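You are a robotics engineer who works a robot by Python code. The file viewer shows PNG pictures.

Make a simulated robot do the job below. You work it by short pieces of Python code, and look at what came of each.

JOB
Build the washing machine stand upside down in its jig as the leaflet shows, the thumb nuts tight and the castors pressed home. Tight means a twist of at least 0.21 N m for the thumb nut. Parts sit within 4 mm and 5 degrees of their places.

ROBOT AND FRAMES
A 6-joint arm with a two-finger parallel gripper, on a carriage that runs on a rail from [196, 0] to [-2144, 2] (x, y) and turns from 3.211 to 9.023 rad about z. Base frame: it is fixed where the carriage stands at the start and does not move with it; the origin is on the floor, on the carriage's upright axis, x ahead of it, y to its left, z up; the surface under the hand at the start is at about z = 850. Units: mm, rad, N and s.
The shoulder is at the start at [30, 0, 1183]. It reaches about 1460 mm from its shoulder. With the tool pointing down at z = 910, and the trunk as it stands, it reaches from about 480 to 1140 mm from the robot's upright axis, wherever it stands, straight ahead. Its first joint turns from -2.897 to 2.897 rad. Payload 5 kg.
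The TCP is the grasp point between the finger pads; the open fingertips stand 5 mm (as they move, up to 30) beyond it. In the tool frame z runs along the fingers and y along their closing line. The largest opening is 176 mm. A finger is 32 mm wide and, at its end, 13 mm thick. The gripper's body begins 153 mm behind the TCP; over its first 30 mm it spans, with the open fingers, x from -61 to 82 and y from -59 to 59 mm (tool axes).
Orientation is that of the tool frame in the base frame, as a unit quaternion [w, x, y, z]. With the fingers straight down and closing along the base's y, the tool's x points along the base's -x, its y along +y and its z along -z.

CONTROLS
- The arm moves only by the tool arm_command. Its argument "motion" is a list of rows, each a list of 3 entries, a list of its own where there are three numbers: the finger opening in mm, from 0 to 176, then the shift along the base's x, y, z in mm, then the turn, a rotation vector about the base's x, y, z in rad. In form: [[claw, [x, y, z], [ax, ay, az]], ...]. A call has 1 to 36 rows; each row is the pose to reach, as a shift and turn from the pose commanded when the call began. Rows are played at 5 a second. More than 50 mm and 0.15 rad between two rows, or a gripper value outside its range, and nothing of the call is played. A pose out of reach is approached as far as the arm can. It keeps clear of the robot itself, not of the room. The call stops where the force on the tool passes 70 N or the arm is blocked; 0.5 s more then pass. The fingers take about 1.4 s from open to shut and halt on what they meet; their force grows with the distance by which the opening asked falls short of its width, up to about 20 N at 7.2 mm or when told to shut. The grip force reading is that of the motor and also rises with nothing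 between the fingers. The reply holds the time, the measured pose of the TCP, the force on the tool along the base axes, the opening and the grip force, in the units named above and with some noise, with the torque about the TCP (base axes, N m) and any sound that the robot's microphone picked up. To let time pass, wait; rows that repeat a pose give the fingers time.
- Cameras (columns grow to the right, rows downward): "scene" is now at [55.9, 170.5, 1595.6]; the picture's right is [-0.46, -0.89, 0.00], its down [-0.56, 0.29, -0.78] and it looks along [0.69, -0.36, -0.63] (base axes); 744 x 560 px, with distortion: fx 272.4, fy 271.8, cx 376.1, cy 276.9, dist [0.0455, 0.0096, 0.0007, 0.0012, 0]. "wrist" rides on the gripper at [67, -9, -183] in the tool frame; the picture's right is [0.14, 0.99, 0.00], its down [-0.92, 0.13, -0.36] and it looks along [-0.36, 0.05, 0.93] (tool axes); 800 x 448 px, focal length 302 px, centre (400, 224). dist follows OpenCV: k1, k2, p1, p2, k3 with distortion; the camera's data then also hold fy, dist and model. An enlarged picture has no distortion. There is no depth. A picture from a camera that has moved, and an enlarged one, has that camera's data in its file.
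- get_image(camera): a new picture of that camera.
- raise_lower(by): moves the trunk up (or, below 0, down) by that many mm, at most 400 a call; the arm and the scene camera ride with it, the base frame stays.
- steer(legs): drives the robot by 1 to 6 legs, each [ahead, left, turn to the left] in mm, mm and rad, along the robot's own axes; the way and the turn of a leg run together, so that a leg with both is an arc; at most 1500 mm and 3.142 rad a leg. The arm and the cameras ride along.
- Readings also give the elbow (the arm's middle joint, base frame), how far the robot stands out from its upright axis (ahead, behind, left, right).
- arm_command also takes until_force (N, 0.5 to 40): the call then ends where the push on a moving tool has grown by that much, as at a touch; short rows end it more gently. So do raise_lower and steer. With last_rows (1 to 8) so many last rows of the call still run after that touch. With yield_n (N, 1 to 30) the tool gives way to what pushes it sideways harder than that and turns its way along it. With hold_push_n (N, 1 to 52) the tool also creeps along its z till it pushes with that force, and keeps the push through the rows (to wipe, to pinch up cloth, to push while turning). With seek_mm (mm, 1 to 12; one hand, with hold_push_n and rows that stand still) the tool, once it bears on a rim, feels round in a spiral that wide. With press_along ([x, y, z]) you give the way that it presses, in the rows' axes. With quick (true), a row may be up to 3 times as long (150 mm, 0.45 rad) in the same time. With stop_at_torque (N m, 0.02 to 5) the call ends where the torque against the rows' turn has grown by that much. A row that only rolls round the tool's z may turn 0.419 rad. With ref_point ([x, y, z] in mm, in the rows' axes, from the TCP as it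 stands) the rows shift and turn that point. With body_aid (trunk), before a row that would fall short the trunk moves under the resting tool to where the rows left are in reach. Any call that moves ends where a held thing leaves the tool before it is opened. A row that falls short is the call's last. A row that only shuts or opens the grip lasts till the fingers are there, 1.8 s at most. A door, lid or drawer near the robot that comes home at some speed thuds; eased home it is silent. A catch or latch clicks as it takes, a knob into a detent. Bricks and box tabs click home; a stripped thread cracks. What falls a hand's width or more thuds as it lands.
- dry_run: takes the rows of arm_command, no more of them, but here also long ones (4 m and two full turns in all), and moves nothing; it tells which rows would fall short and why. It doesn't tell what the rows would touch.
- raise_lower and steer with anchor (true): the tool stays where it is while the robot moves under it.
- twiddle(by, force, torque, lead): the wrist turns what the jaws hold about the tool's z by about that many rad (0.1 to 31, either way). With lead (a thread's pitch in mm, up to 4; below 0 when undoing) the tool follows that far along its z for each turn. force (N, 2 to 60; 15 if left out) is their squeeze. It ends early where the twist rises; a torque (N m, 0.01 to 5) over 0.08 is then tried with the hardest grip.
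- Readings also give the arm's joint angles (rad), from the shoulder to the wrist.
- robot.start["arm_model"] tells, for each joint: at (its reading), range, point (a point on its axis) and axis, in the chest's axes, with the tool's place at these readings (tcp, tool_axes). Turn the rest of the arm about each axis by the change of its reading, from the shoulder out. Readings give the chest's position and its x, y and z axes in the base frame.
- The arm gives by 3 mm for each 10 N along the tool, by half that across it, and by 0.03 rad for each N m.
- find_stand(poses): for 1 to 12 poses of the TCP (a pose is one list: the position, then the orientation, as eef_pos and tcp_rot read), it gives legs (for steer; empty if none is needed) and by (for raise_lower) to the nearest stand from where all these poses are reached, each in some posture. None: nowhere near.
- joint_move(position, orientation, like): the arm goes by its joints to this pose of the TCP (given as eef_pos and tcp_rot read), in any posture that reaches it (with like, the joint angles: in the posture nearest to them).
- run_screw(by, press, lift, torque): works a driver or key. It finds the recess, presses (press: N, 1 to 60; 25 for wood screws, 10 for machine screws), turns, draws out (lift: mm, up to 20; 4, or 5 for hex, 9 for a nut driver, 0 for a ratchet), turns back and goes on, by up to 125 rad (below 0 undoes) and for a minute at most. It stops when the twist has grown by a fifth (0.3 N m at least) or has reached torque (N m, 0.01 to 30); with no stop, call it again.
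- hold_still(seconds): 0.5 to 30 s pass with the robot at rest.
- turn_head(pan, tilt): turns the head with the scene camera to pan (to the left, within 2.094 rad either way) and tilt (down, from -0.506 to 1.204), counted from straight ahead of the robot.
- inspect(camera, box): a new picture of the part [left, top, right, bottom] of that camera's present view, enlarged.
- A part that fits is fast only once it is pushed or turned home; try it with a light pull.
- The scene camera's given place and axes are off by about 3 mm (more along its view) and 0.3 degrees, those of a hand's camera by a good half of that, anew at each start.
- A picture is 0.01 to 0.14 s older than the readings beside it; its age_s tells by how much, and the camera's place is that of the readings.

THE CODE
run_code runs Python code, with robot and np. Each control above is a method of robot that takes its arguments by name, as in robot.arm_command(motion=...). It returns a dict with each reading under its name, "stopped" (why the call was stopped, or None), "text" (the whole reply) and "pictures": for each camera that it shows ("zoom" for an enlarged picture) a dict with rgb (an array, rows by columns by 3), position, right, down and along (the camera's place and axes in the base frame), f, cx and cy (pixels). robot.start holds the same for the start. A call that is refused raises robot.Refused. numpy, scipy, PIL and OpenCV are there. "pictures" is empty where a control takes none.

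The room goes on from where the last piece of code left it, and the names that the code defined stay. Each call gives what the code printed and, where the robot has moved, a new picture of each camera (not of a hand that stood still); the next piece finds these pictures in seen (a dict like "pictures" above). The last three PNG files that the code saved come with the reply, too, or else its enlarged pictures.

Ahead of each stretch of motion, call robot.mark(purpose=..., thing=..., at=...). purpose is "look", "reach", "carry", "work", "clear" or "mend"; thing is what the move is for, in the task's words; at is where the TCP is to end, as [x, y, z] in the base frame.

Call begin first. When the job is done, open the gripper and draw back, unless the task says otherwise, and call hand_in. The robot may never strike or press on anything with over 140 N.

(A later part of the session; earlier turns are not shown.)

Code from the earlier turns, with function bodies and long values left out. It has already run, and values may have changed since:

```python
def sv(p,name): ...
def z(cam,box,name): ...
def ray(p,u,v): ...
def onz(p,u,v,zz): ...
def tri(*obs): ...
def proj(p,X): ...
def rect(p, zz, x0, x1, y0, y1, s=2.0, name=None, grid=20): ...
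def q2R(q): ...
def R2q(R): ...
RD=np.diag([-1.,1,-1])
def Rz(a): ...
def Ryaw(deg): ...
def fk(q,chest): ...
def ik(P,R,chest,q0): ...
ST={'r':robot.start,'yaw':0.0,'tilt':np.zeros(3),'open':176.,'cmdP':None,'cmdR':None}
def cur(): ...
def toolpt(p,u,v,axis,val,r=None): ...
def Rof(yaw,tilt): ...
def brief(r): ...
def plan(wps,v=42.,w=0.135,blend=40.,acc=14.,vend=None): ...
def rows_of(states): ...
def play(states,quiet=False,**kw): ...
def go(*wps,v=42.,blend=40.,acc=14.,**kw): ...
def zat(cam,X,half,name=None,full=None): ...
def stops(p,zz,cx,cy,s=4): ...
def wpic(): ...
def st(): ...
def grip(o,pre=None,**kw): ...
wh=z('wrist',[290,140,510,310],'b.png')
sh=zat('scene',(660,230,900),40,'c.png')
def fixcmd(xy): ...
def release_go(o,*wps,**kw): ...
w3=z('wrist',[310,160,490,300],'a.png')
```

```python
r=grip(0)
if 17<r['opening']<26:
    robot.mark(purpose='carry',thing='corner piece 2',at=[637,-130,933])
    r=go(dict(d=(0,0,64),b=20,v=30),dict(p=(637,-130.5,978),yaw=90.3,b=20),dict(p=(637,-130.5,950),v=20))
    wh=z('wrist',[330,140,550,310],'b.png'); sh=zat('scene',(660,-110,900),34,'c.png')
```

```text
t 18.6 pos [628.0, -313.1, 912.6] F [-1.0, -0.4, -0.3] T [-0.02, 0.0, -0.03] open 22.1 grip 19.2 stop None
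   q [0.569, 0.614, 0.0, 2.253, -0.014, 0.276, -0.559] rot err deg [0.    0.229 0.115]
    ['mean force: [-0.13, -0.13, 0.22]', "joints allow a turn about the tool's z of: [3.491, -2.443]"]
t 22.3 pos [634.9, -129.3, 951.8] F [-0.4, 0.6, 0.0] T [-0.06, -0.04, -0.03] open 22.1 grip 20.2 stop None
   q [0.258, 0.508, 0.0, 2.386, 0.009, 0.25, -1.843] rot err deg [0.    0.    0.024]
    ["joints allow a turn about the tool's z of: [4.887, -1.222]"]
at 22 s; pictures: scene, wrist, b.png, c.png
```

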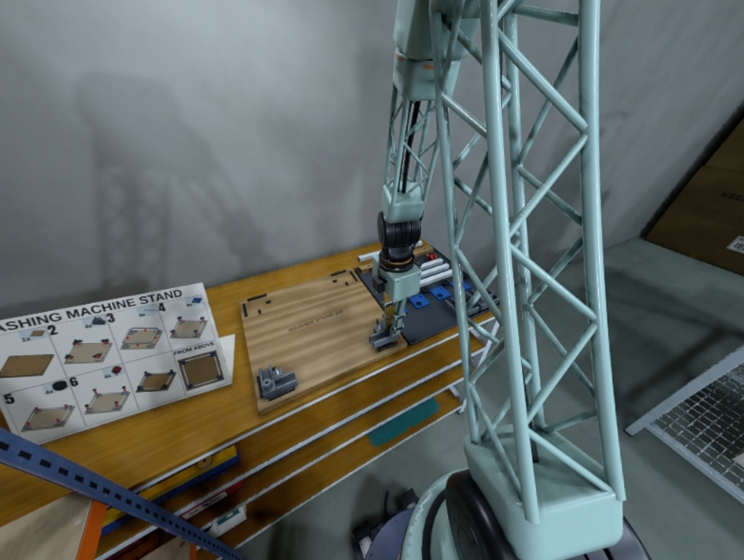

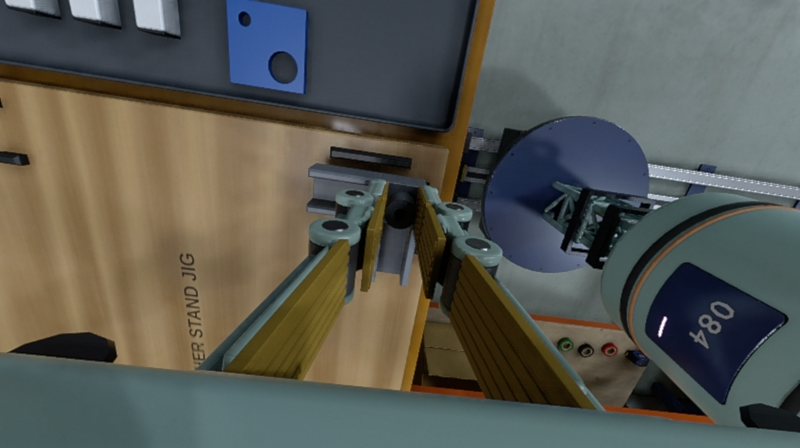

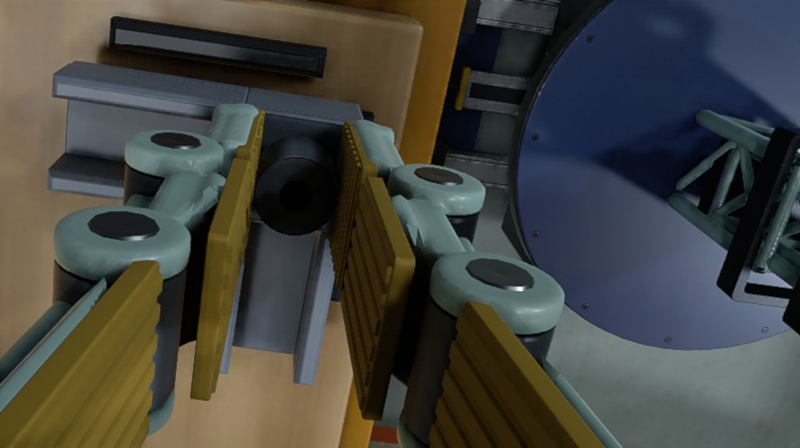

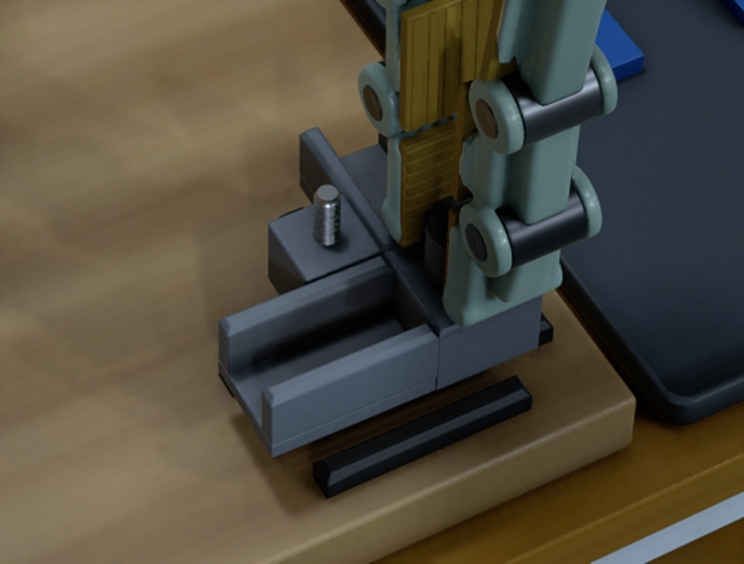

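```python
def cmp_corner(wh,s_far,s_near,p_far,p_near,zb=893.):
    """outer base edge of the long stop and bottom edge of the piece; far = arm's end, near = corner end"""
    a=onz(wh,*s_far,876)[:2];b=onz(wh,*s_near,876)[:2];c=onz(wh,*p_far,zb)[:2];d=onz(wh,*p_near,zb)[:2]
    e=(a-b)/np.linalg.norm(a-b);f=(c-d)/np.linalg.norm(c-d)
    n=np.array([-e[1],e[0]]);m=np.array([-f[1],f[0]])
    if n@(np.array([827,60])-a)<0: n=-n;m=-m
    seat=(a+b)/2-e*25.4+n*27; pc=(c+d)/2-f*26.2+m*16.5
    print('len',np.linalg.norm(a-b),np.linalg.norm(c-d),'seat',seat,'piece',pc,'shift',seat-pc,'stop dir',np.degrees(np.arctan2(e[1],e[0])),'piece dir',np.degrees(np.arctan2(f[1],f[0])))
    return seat-pc
cmp_corner(wh,(112,16),(327,47),(76,62),(359,105))
cmp_corner(sh,(327,498),(532,406),(273,457),(540,345))
print(wh['position'])
```

```text
len 68.40962610172713 86.18517995990835 seat [ 637.114 -132.234] piece [ 634.02  -129.547] shift [ 3.094 -2.687] stop dir 0.23299564262267106 piece dir -0.4019734316902136
len 68.39707291837139 87.17127357463208 seat [ 642.48  -132.155] piece [ 639.174 -129.861] shift [ 3.306 -2.293] stop dir 90.48525901133948 piece dir 89.37423269391202
[ 644.5 -197.7 1132.4]
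at 22 s; pictures: none, as the robot has not moved
```

```python
r=go(dict(p=(639.6,-132.7,944),yaw=91.0,b=3),dict(p=(639.6,-132.7,927)),v=4,until_force=6)
wh=z('wrist',[290,140,510,310],'b.png'); sh=zat('scene',(660,-110,900),34,'c.png')
```

```text
t 24.0 pos [638.5, -132.2, 933.8] F [-0.4, -0.1, 0.9] T [-0.01, 0.01, 0.01] open 22.1 grip 19.4 stop stopped in row 6: the force on the tool changed by as much as was asked; the commanded pose now lies on the row's line, as far along as the tool got
   q [0.262, 0.541, 0.0, 2.386, 0.007, 0.216, -1.852] rot err deg [ 0.08   0.082 -0.19 ]
    ["joints allow a turn about the tool's z of: [4.887, -1.222]", "stopped in row 6: the force on the tool changed by as much as was asked; the commanded pose now lies on the row's line, as far along as the tool got"]
at 24 s; pictures: scene, wrist, b.png, c.png
```

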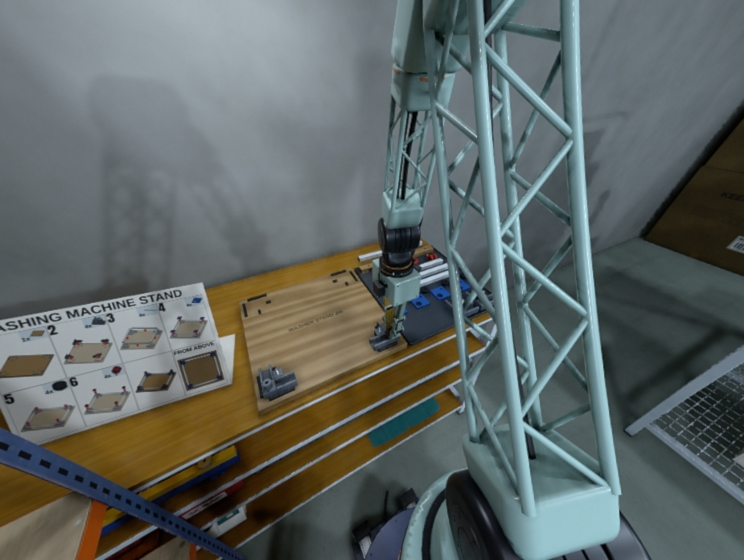

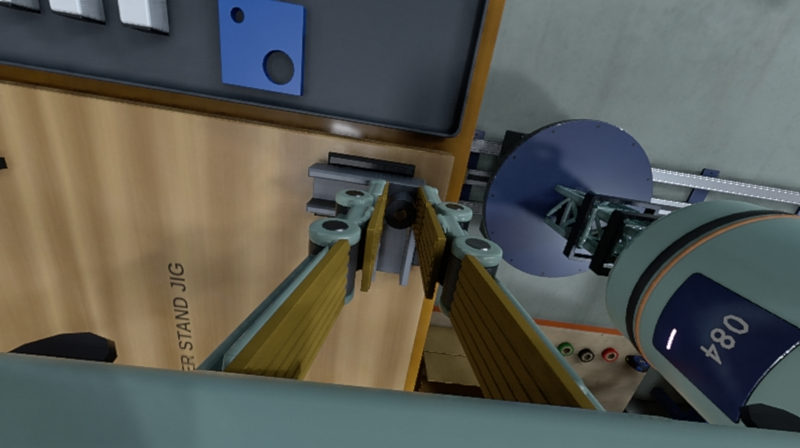

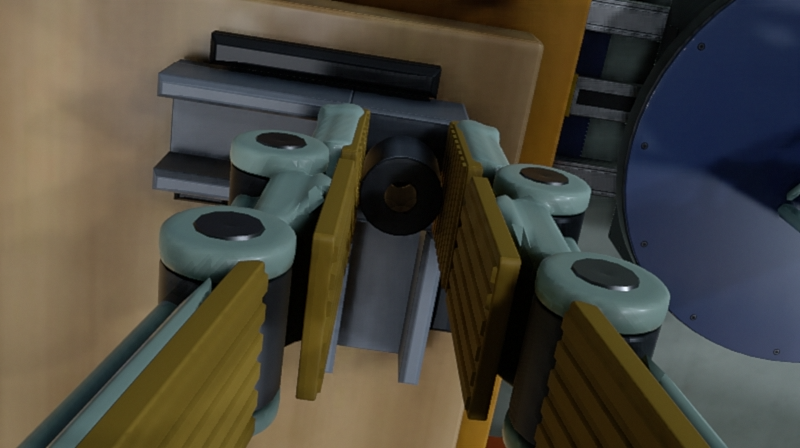

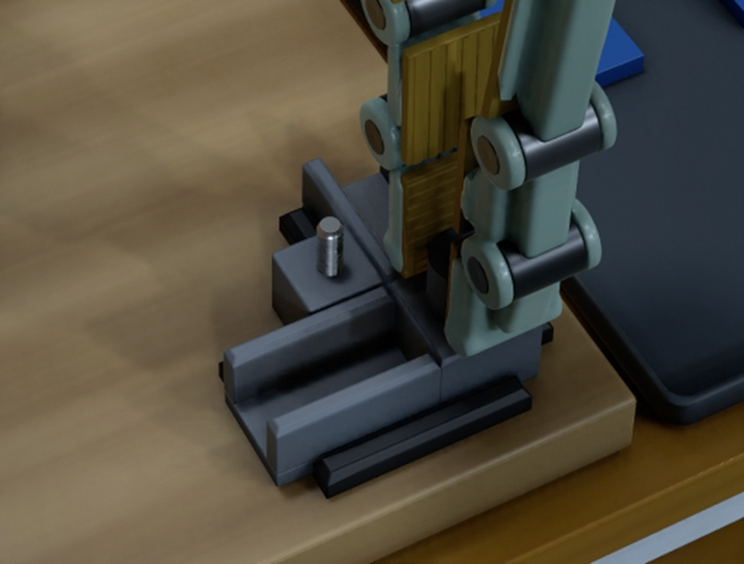

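```python
fixcmd((639.6,-132.7))
robot.mark(purpose='reach',thing='corner piece 3',at=[629,-414.5,914])
r=release_go(42,dict(d=(0,0,36),b=20,v=30),dict(p=(629.3,-414.5,968),yaw=90,b=30),dict(p=(629.3,-414.5,914),v=18))
w3=z('wrist',[310,160,490,300],'a.png')
print(w3['position'])
```

```text
t 27.3 pos [627.1, -414.4, 913.0] F [0.7, -0.4, -0.1] T [0.01, -0.04, 0.03] open 42.5 grip 0.0 stop None
   q [0.703, 0.656, 0.0, 2.122, 0.002, 0.361, -2.276] rot err deg [ 0.081 -0.081  0.   ]
    ["joints allow a turn about the tool's z of: [5.236, -0.698]"]
[ 637.4 -480.6 1096.2]
at 27 s; pictures: scene, wrist, a.png
```

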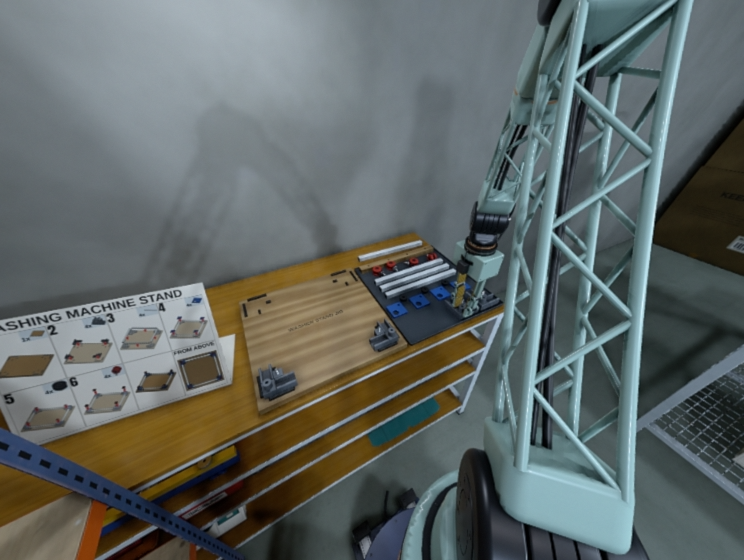

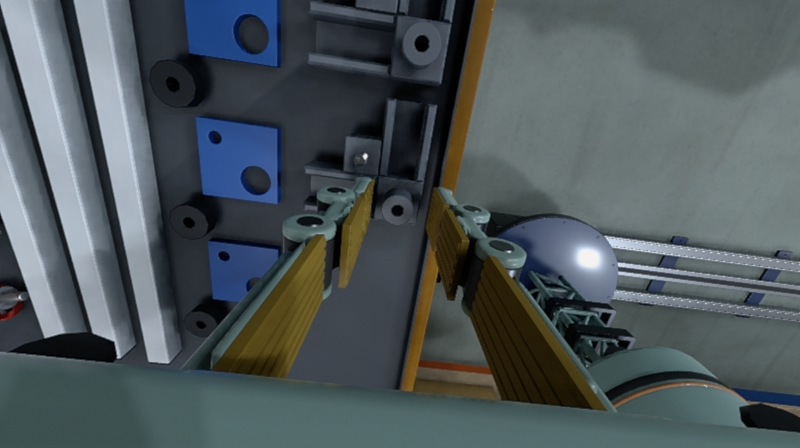

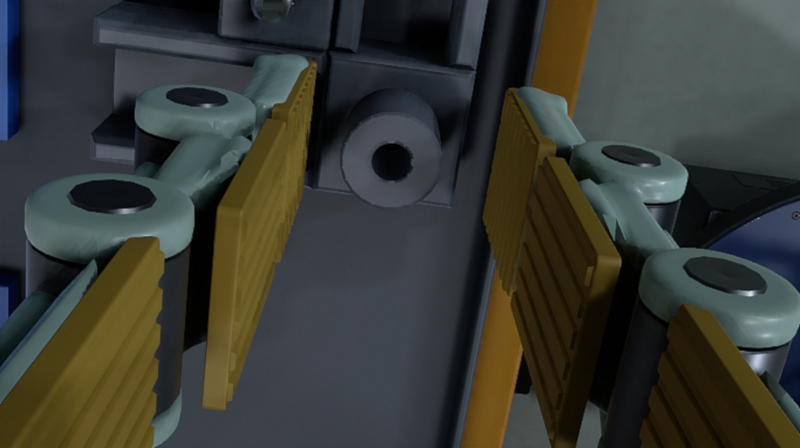

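```python
W4=seen['wrist']
print(onz(w3,391,161,903),onz(W4,422,43,903))
w4a=z('wrist',[130,0,330,180],None);w4b=z('wrist',[130,160,330,345],None)
r=grip(0)
if 17<r['opening']<26:
    robot.mark(purpose='carry',thing='corner piece 3',at=[1019.5,249,933])
    r=go(dict(d=(0,0,80),b=30,v=30),dict(p=(1019.5,248.5,994),yaw=0.6,b=35),dict(p=(1019.5,248.5,950),v=20))
    wh=z('wrist',[290,110,510,280],'b.png'); sh=zat('scene',(1000,230,900),32,'c.png')
```

```text
[ 630.53  -415.522  903.   ] [ 630.296 -514.8    903.   ]
Traceback (most recent call last):
  File "code25", line 3, in <module>
    w4a=z('wrist',[130,0,330,180],None);w4b=z('wrist',[130,160,330,345],None)
  File "code2", line 2, in z
    r=robot.inspect(camera=cam,box=box); p=r['pictures']['zoom']; sv(p,name); return p
                                                                  ~~^^^^^^^^
  File "code1", line 6, in sv
    Image.fromarray(np.asarray(p['rgb']).astype(np.uint8)).save(name)
    ~~~~~~~~~~~~~~~~~~~~~~~~~~~~~~~~~~~~~~~~~~~~~~~~~~~~~~~~~~~^^^^^^
ValueError: unknown file extension:
at 27 s; pictures: 091_zoom.png
```

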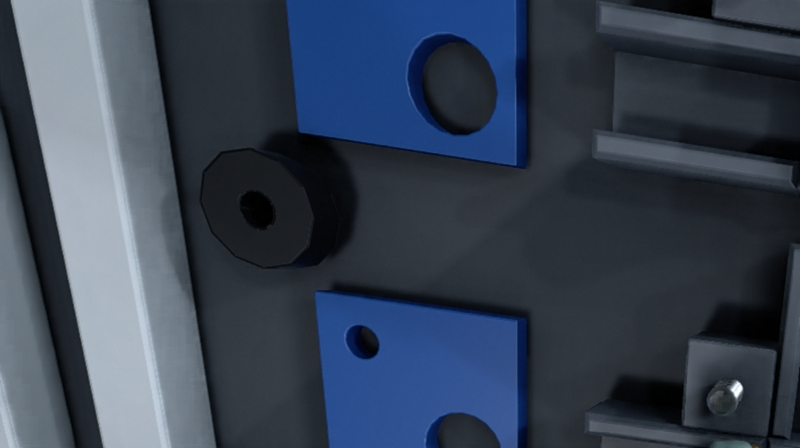

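```python
def z(cam,box,name=None):
    r=robot.inspect(camera=cam,box=box); p=r['pictures']['zoom']
    if name: sv(p,name)
    return p
w4a=z('wrist',[130,0,330,180]);w4b=z('wrist',[130,160,330,345])
r=grip(0)
if 17<r['opening']<26:
    robot.mark(purpose='carry',thing='corner piece 3',at=[1019.5,249,933])
    r=go(dict(d=(0,0,80),b=30,v=30),dict(p=(1019.5,248.5,994),yaw=0.6,b=35),dict(p=(1019.5,248.5,950),v=20))
    wh=z('wrist',[290,110,510,280],'b.png'); sh=zat('scene',(1000,230,900),32,'c.png')
```

```text
t 27.8 pos [627.4, -414.4, 913.0] F [-0.5, 1.0, 0.4] T [0.03, 0.08, 0.03] open 22.1 grip 19.5 stop None
   q [0.703, 0.654, 0.0, 2.122, 0.002, 0.361, -2.276] rot err deg [ 0.081 -0.081  0.   ]
    ['mean force: [0.12, 0.35, 0.17]', "joints allow a turn about the tool's z of: [5.236, -0.698]"]
t 33.0 pos [1019.7, 249.6, 949.0] F [-0.8, -0.2, -1.1] T [0.02, 0.02, 0.01] open 22.1 grip 19.3 stop None
   q [-0.274, 0.888, 0.0, 1.401, 0.0, 0.852, 0.264] rot err deg [-0.114 -0.115 -0.027]
    ["joints allow a turn about the tool's z of: [2.618, -3.142]"]
at 33 s; pictures: scene, wrist, b.png, c.png
```

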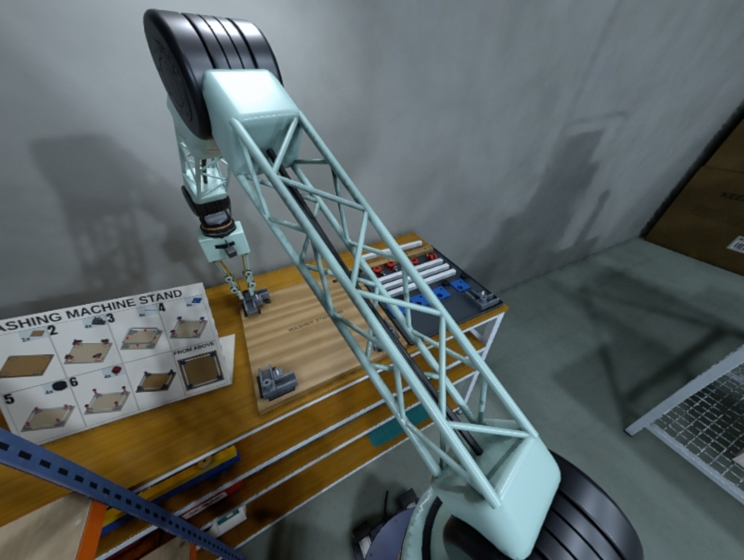

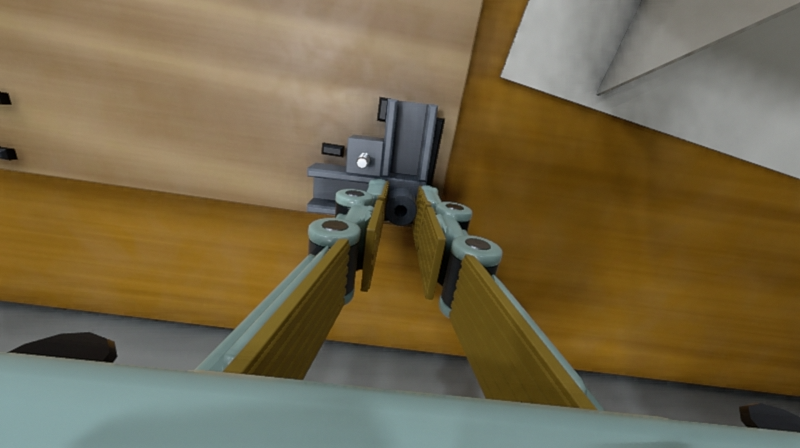

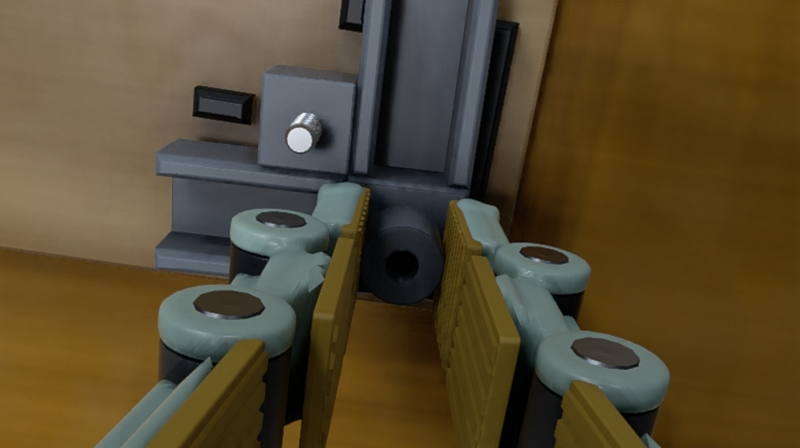

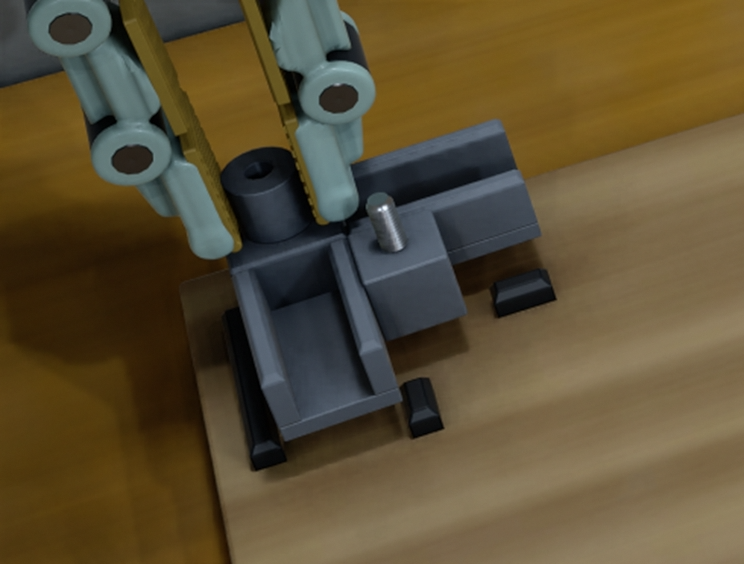

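```python
print('short',[onz(wh,*uv,876) for uv in [(196,86),(255,93),(250,125),(192,117)]])
print('long',onz(wh,519,23,876),onz(wh,483,203,876),'short2',onz(wh,339,29,876))
print('boss',onz(wh,402,263,938),'stud',onz(wh,300,139,938),'edge',onz(wh,177,139,892),onz(wh,260,149,892))
print('walltop',onz(wh,157,173,918),onz(wh,155,268,918),onz(wh,498,0,918),onz(wh,469,196,918))
print('scene stops',onz(sh,253,470,876),onz(sh,286,461,876),onz(sh,411,438,876),onz(sh,443,429,876),onz(sh,496,317,876),onz(sh,556,300,876))
print('scene piece',onz(sh,284,441,892),onz(sh,402,401,892),onz(sh,541,235,892),onz(sh,258,169,938))
```

```text
short [array([990.544, 180.814, 876.   ]), array([989.873, 199.23 , 876.   ]), array([1000.018,  198.512,  876.   ]), array([1000.305,  180.129,  876.   ])]
long [956.985 276.792 876.   ] [1013.745  276.576  876.   ] short2 [967.005 222.907 876.   ]
boss [1017.794  250.054  938.   ] stud [990.215 220.759 938.   ] edge [1004.571  179.777  892.   ] [1003.784  204.667  892.   ]
walltop [1009.071  181.364  918.   ] [1036.585  181.946  918.   ] [951.821 264.359 918.   ] [1002.477  266.353  918.   ]
scene stops [962.547 276.216 876.   ] [961.825 266.9   876.   ] [954.275 231.872 876.   ] [953.661 222.598 876.   ] [995.96  199.401 876.   ] [995.058 181.043 876.   ]
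scene piece [952.791 264.182 892.   ] [953.664 230.42  892.   ] [1008.899  179.277  892.   ] [1023.295  249.591  938.   ]
at 33 s; pictures: none, as the robot has not moved
```

```python
r=go(dict(p=(1019.4,248.1,944),yaw=-1.5,b=3),dict(p=(1019.4,248.1,927)),v=4,until_force=6)
wh=z('wrist',[290,90,510,260],'b.png'); sh=zat('scene',(1000,230,900),32,'c.png')
```

```text
t 34.8 pos [1018.5, 248.7, 934.0] F [0.5, -0.1, 0.0] T [0.02, 0.0, 0.01] open 22.1 grip 19.6 stop stopped in row 6: the force on the tool changed by as much as was asked; the commanded pose now lies on the row's line, as far along as the tool got
   q [-0.274, 0.901, 0.0, 1.412, 0.0, 0.827, 0.3] rot err deg [-0.116 -0.113  0.125]
    ["joints allow a turn about the tool's z of: [2.618, -3.316]", "stopped in row 6: the force on the tool changed by as much as was asked; the commanded pose now lies on the row's line, as far along as the tool got"]
at 35 s; pictures: scene, wrist, b.png, c.png
```

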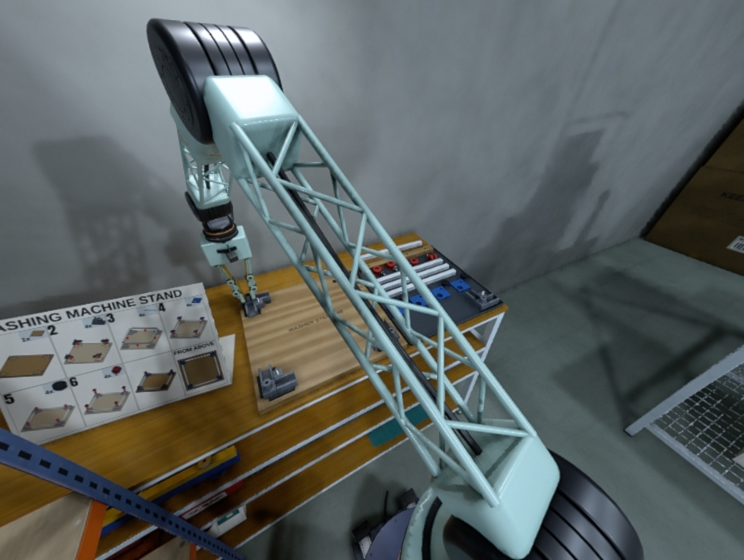

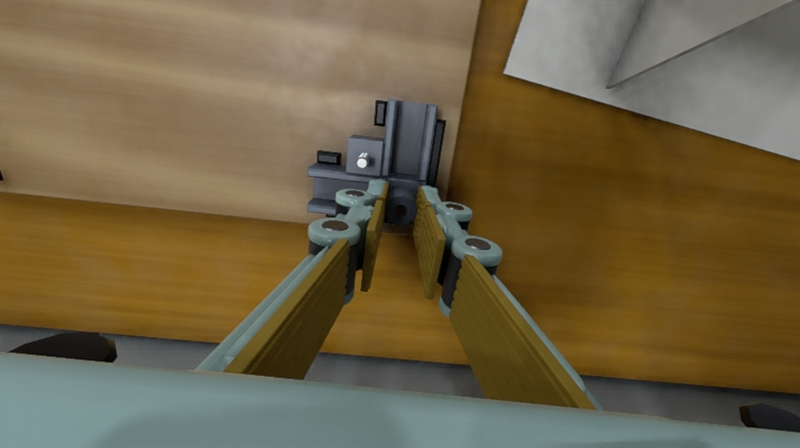

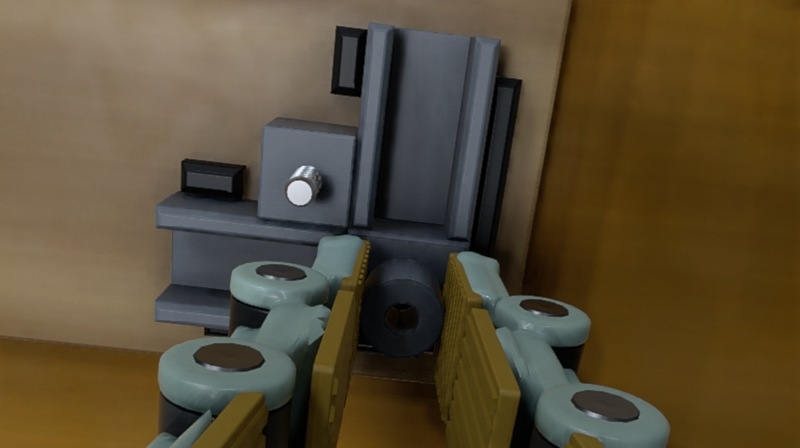

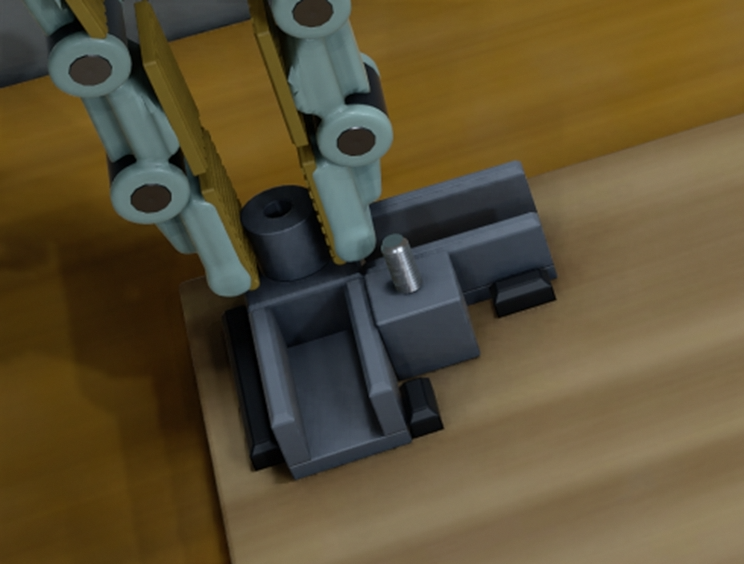

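```python
fixcmd((1019.4,248.1))
robot.mark(purpose='reach',thing='corner piece 4',at=[630.5,-515.5,914])
r=release_go(42,dict(d=(0,0,42),b=20,v=30),dict(p=(630.8,-515.5,976),yaw=90,b=35),dict(p=(630.8,-515.5,914),v=18))
w3=z('wrist',[310,160,490,300],'a.png');W5=wpic()
print(w3['position'])
r=grip(0)
if 17<r['opening']<26:
    robot.mark(purpose='carry',thing='corner piece 4',at=[1017,-131,933])
    r=go(dict(d=(0,0,80),b=30,v=30),dict(p=(1017.3,-131.5,994),yaw=-90,b=35),dict(p=(1017.3,-131.5,950),v=20))
    wh=z('wrist',[290,90,510,260],'b.png'); sh=zat('scene',(1000,-110,900),30,'c.png')
```

```text
t 41.0 pos [631.2, -515.9, 913.5] F [-0.2, 0.1, 0.0] T [0.04, 0.08, 0.0] open 42.4 grip 0.0 stop None
   q [0.808, 0.712, 0.0, 1.957, -0.007, 0.471, -2.37] rot err deg [-0.081  0.081  0.081]
    ["joints allow a turn about the tool's z of: [5.411, -0.524]"]
[ 640.9 -581.6 1096.6]
t 42.0 pos [630.9, -515.7, 914.0] F [0.4, -0.7, 0.1] T [0.03, 0.05, 0.04] open 22.0 grip 20.0 stop None
   q [0.808, 0.712, 0.0, 1.958, -0.009, 0.471, -2.37] rot err deg [-0.081  0.081  0.081]
    ['mean force: [0.09, 0.4, 0.31]', "joints allow a turn about the tool's z of: [5.411, -0.524]"]
t 44.0 pos [682.7, -461.1, 994.2] F [1.2, 0.5, 0.1] T [-0.2, 0.18, 0.02] open 0.1 grip 15.4 stop stopped in row 8: the held thing left the tool; the commanded pose is now the measured one
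   q [0.703, 0.611, 0.0, 1.929, -0.007, 0.6, -1.838] rot err deg [  0.113   0.338 155.505]
    ["joints allow a turn about the tool's z of: [4.712, -1.047]", 'stopped in row 8: the held thing left the tool; the commanded pose is now the measured one']
at 44 s; pictures: scene, wrist, a.png, b.png, c.png
```

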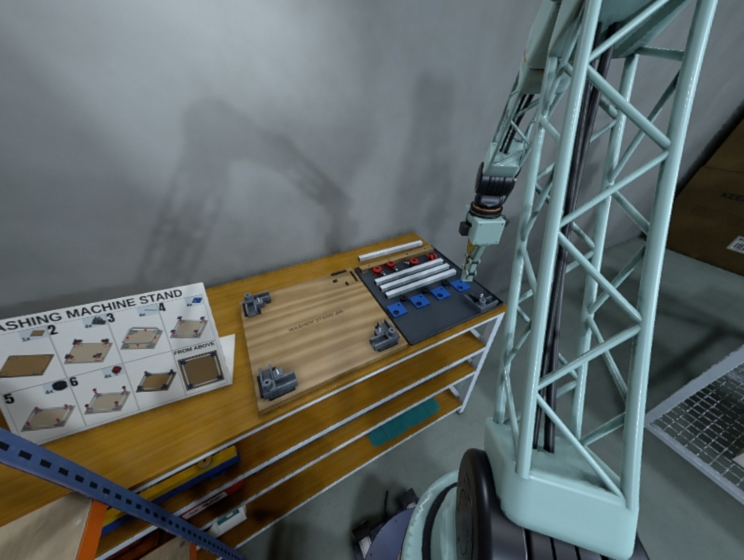

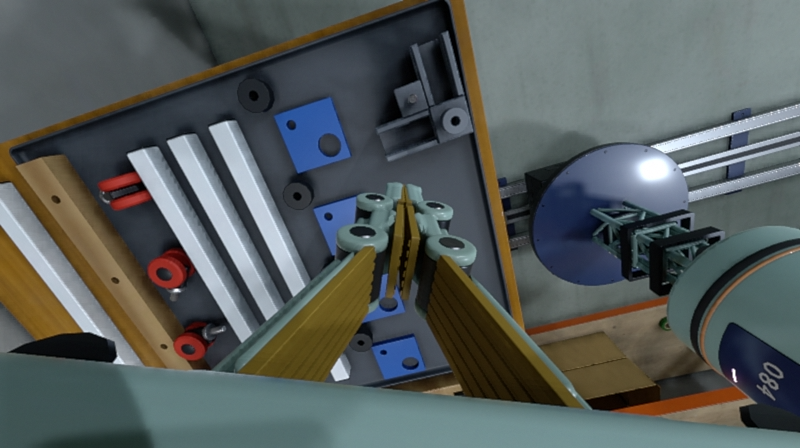

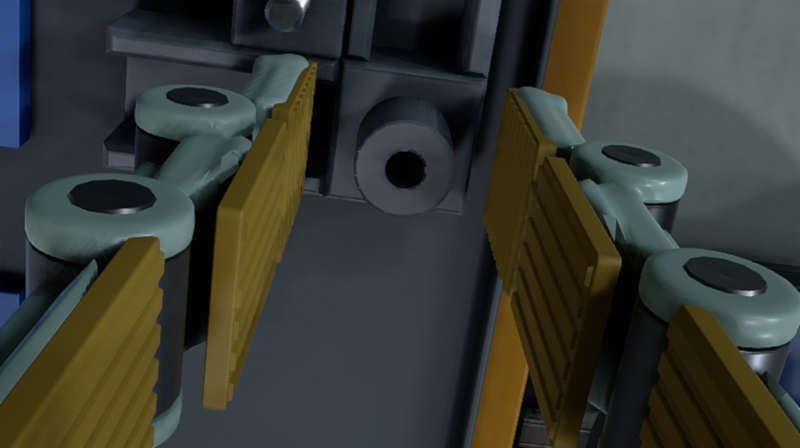

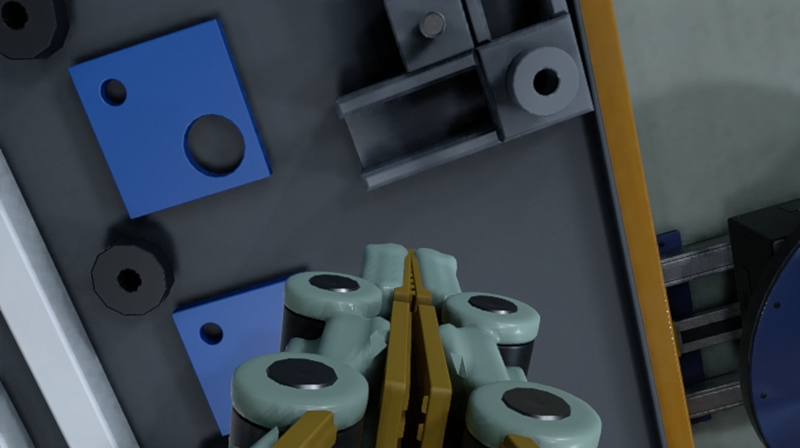

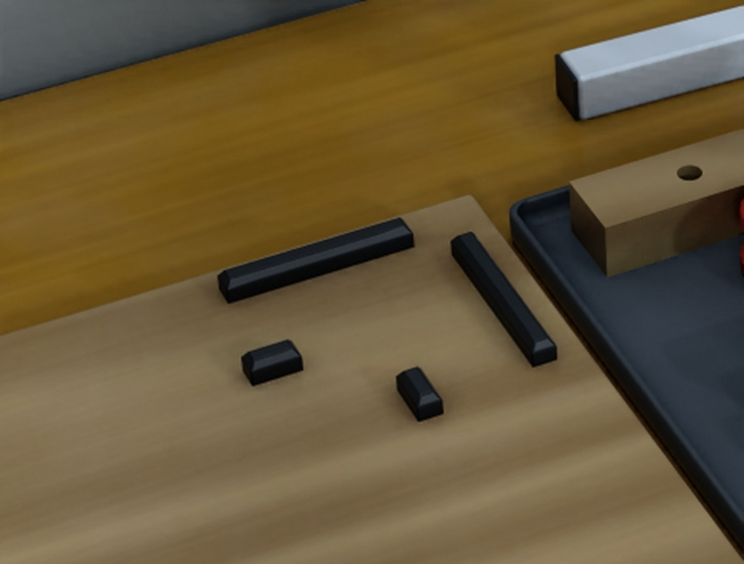

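```python
W6=seen['wrist']
w6=z('wrist',[360,10,500,170],'a.png'); s6=zat('scene',(650,-540,880),26,'b.png')
print(onz(W6,455,121,903),onz(w3,405,169,903))
rect(w6,883,580,720,-610,-470,5,'c.png',grid=10);
print(ST['r']['text'])
```

```text
[ 621.471 -501.486  903.   ] [ 630.228 -515.601  903.   ]
clock: 44.0
eef_pos: [682.7, -461.1, 994.2]
tcp_rot: [-0.002, -0.541, 0.841, -0.001]
contact_force: [1.2, 0.5, 0.1]
wrist_torque: [-0.2, 0.18, 0.02]
opening: 0.1
grip_force: 15.4
joint angles: [0.703, 0.611, 0.0, 1.929, -0.007, 0.6, -1.838]
elbow: [450.9, -263.3, 1689.2]
joints allow a turn about the tool's z of: [4.712, -1.047]
trunk travel left (down, up): [-150.0, 200.0]
robot x, y, heading: [107.8, -1.8, 0.002]
stands out: [647.0, 2483.0, 359.0, 547.0]
chest position: [109.1, 0.4, 1183.7]
chest axes: [[1.0, 0.0016, -0.0005], [-0.0016, 1.0, -0.0005], [0.0005, 0.0005, 1.0]]
head pan, tilt: [-0.48, 0.682]
stopped in row 8: the held thing left the tool; the commanded pose is now the measured one
at 44 s; pictures: a.png, b.png, c.png
```

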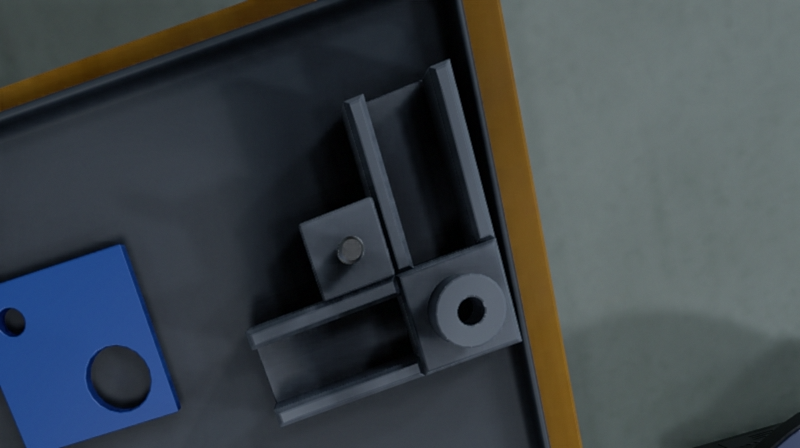

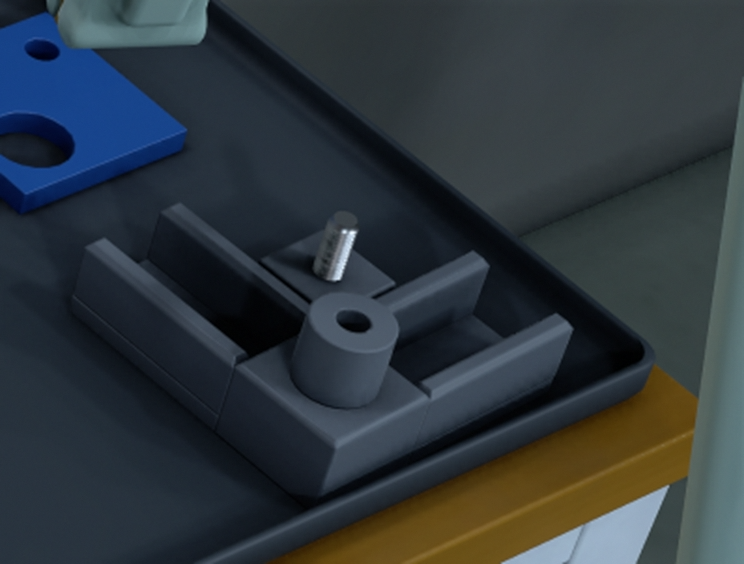

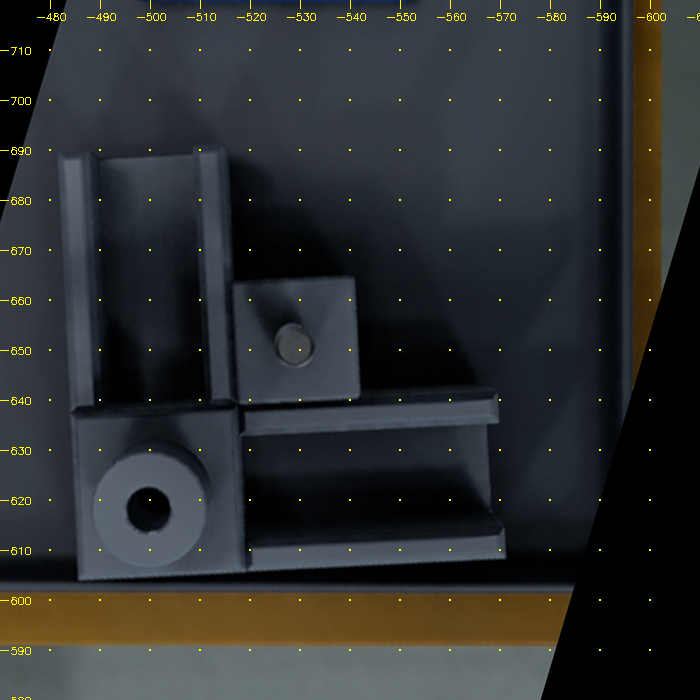

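```python
def resync():
    P,R=cur(); ST['cmdP']=P; ST['cmdR']=R
    M=R@RD.T; yaw=np.degrees(np.arctan2(M[1,0],M[0,0]))
    ST['yaw']=yaw; ST['tilt']=np.zeros(3); print('resync',P,yaw)
resync(); ST['open']=0.
robot.mark(purpose='mend',thing='corner piece 4',at=[621,-501.5,912])
r=go(dict(p=(621,-501.5,965),yaw=47.9,o=35,b=20),dict(p=(621,-501.5,913),v=12),v=25)
w3=z('wrist',[310,140,490,280],'a.png');s3=zat('scene',(635,-515,895),24,'b.png')
print(onz(w3,400,215,903))
```

```text
resync [ 682.7 -461.1  994.2] 65.50494029290026
t 46.1 pos [619.1, -502.1, 910.9] F [-0.4, 1.3, -0.2] T [-0.04, 0.01, 0.02] open 34.7 grip 0.1 stop None
   q [0.806, 0.702, 0.0, 1.997, -0.002, 0.445, -1.637] rot err deg [ 0.105  0.047 -0.254]
    ["joints allow a turn about the tool's z of: [4.538, -1.396]"]
[ 616.391 -506.083  903.   ]
at 46 s; pictures: scene, wrist, a.png, b.png
```

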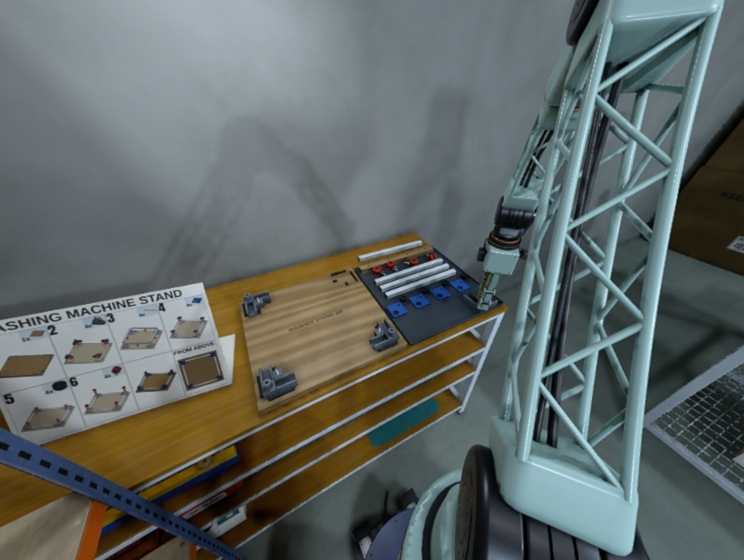

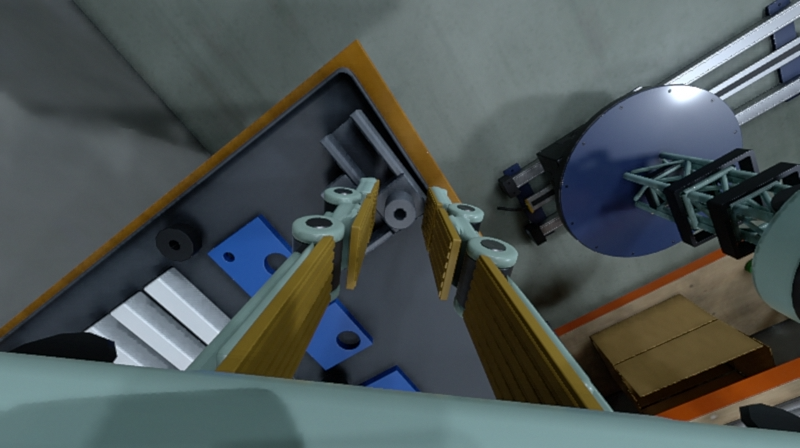

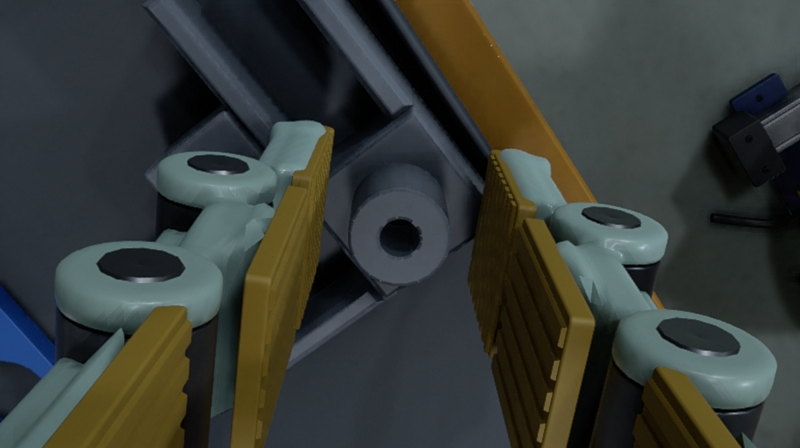

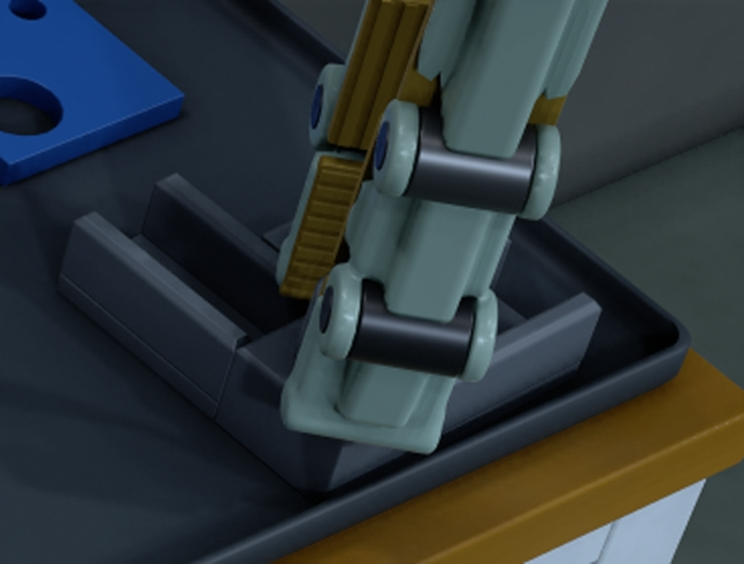

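```python
r=grip(0)
if 17<r['opening']<26:
    robot.mark(purpose='carry',thing='corner piece 4',at=[1017,-131,932])
    r=go(dict(d=(0,0,72),b=25,v=20),dict(p=(1017.8,-131.5,985),yaw=-135,b=30),dict(p=(1017.8,-131.5,950),v=18),acc=10)
    wh=z('wrist',[280,110,500,310],'b.png'); sh=zat('scene',(1000,-110,900),30,'c.png')
```

```text
t 46.9 pos [619.1, -502.0, 910.9] F [-0.5, -0.8, -0.4] T [0.01, 0.03, -0.01] open 21.9 grip 19.8 stop None
   q [0.806, 0.702, 0.0, 1.997, -0.002, 0.447, -1.637] rot err deg [ 0.163  0.198 -0.254]
    ['mean force: [0.18, 0.06, -0.12]', "joints allow a turn about the tool's z of: [4.538, -1.396]"]
t 53.4 pos [1017.6, -133.3, 951.4] F [-0.5, 0.1, -0.7] T [0.0, 0.0, -0.03] open 21.9 grip 19.9 stop None
   q [0.152, 0.85, 0.0, 1.487, 0.007, 0.803, 2.199] rot err deg [ 0.15  -0.062  0.028]
    ["joints allow a turn about the tool's z of: [0.698, -5.236]"]
at 53 s; pictures: scene, wrist, b.png, c.png
```

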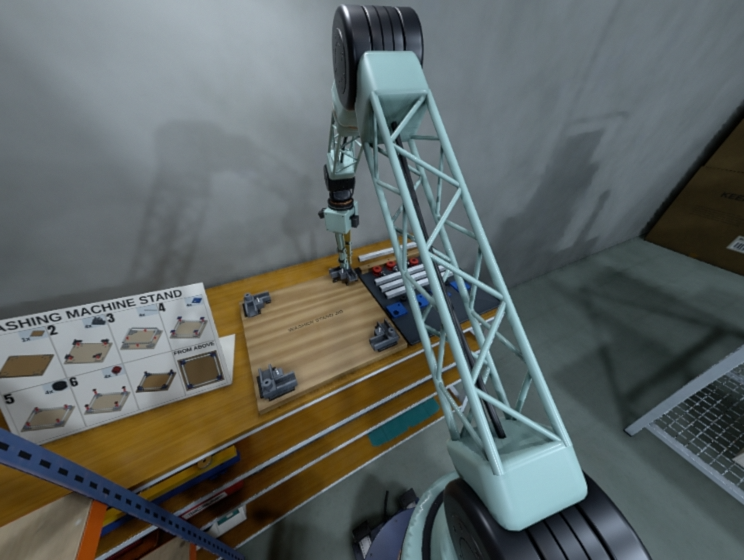

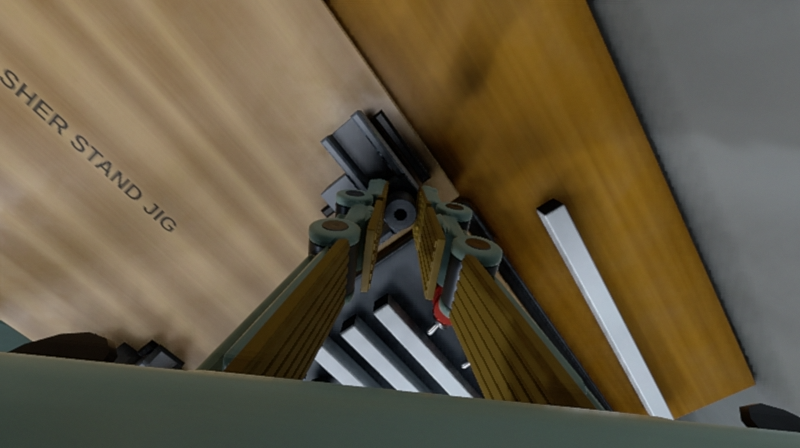

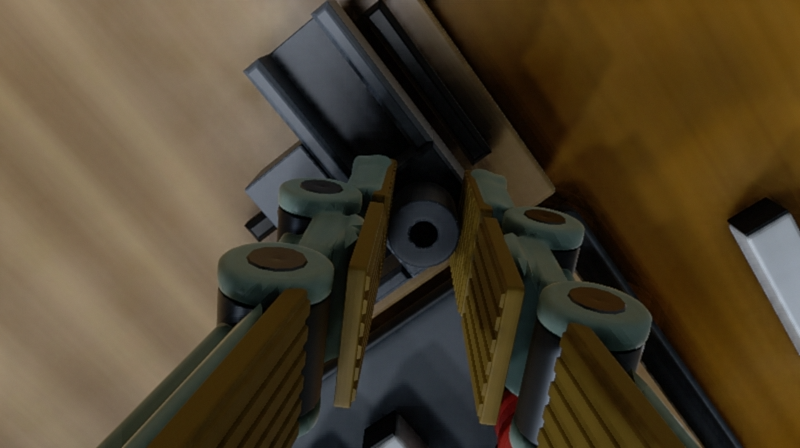

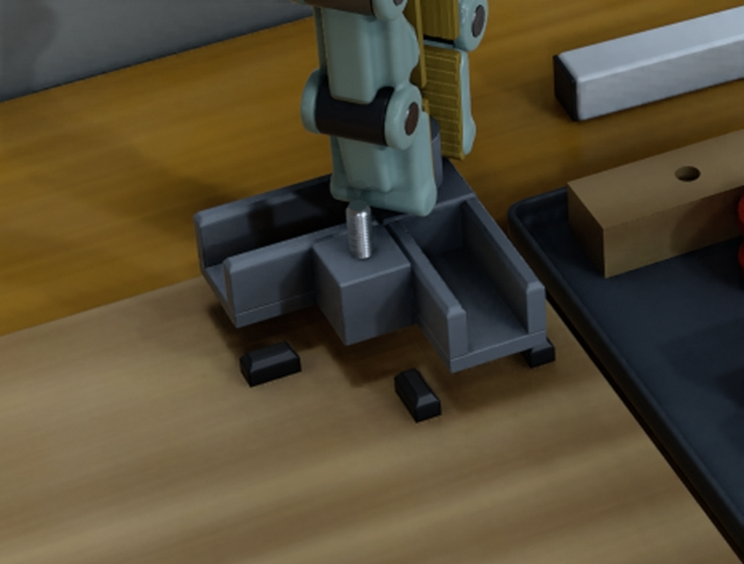

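```python
zb=895.5
print('long outer',onz(wh,383,0,876),onz(wh,492,152,876),'short',onz(wh,245,226,876),onz(wh,259,242,876))
print('boss',onz(wh,423,234,zb+46),'stud blk',onz(wh,246,188,zb+26),onz(wh,301,146,zb+26))
print('walls',onz(wh,244,71,zb+26),onz(wh,331,0,zb+26),onz(wh,466,168,zb+26),onz(wh,413,276,zb+26))
print('scene stops',onz(sh,250,385,876),onz(sh,300,372,876),onz(sh,419,421,876),onz(sh,441,414,876),onz(sh,534,365,876),onz(sh,554,360,876))
print('scene piece',onz(sh,452,373,zb),onz(sh,547,342,zb),onz(sh,238,327,zb),onz(sh,348,345,zb),onz(sh,314,305,zb))
rect(wh,zb+26,930,1060,-170,-40,6,'a.png',grid=10);rect(wh,876,930,1060,-170,-40,6,'b.png',grid=10);
```

```text
long outer [1045.353  -72.094  876.   ] [1044.964 -140.542  876.   ] short [ 948.478 -105.44   876.   ] [ 948.383 -113.929  876.   ]
boss [1017.25  -133.069  941.5  ] stud blk [976.759 -91.471 921.5  ] [999.967 -91.783 921.5  ]
walls [1001.163  -63.821  921.5  ] [1035.295  -64.228  921.5  ] [1037.55  -129.045  921.5  ] [1001.24  -148.646  921.5  ]
scene stops [996.578 -63.803 876.   ] [995.24  -80.774 876.   ] [ 954.362 -106.108  876.   ] [ 954.285 -113.795  876.   ] [ 963.013 -150.768  876.   ] [ 962.319 -157.705  876.   ]
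scene piece [ 949.821 -117.07   895.5  ] [ 950.03  -150.552  895.5  ] [1003.39   -64.247  895.5  ] [978.303 -92.679 895.5  ] [1002.672  -90.409  895.5  ]
at 53 s; pictures: a.png, b.png
```

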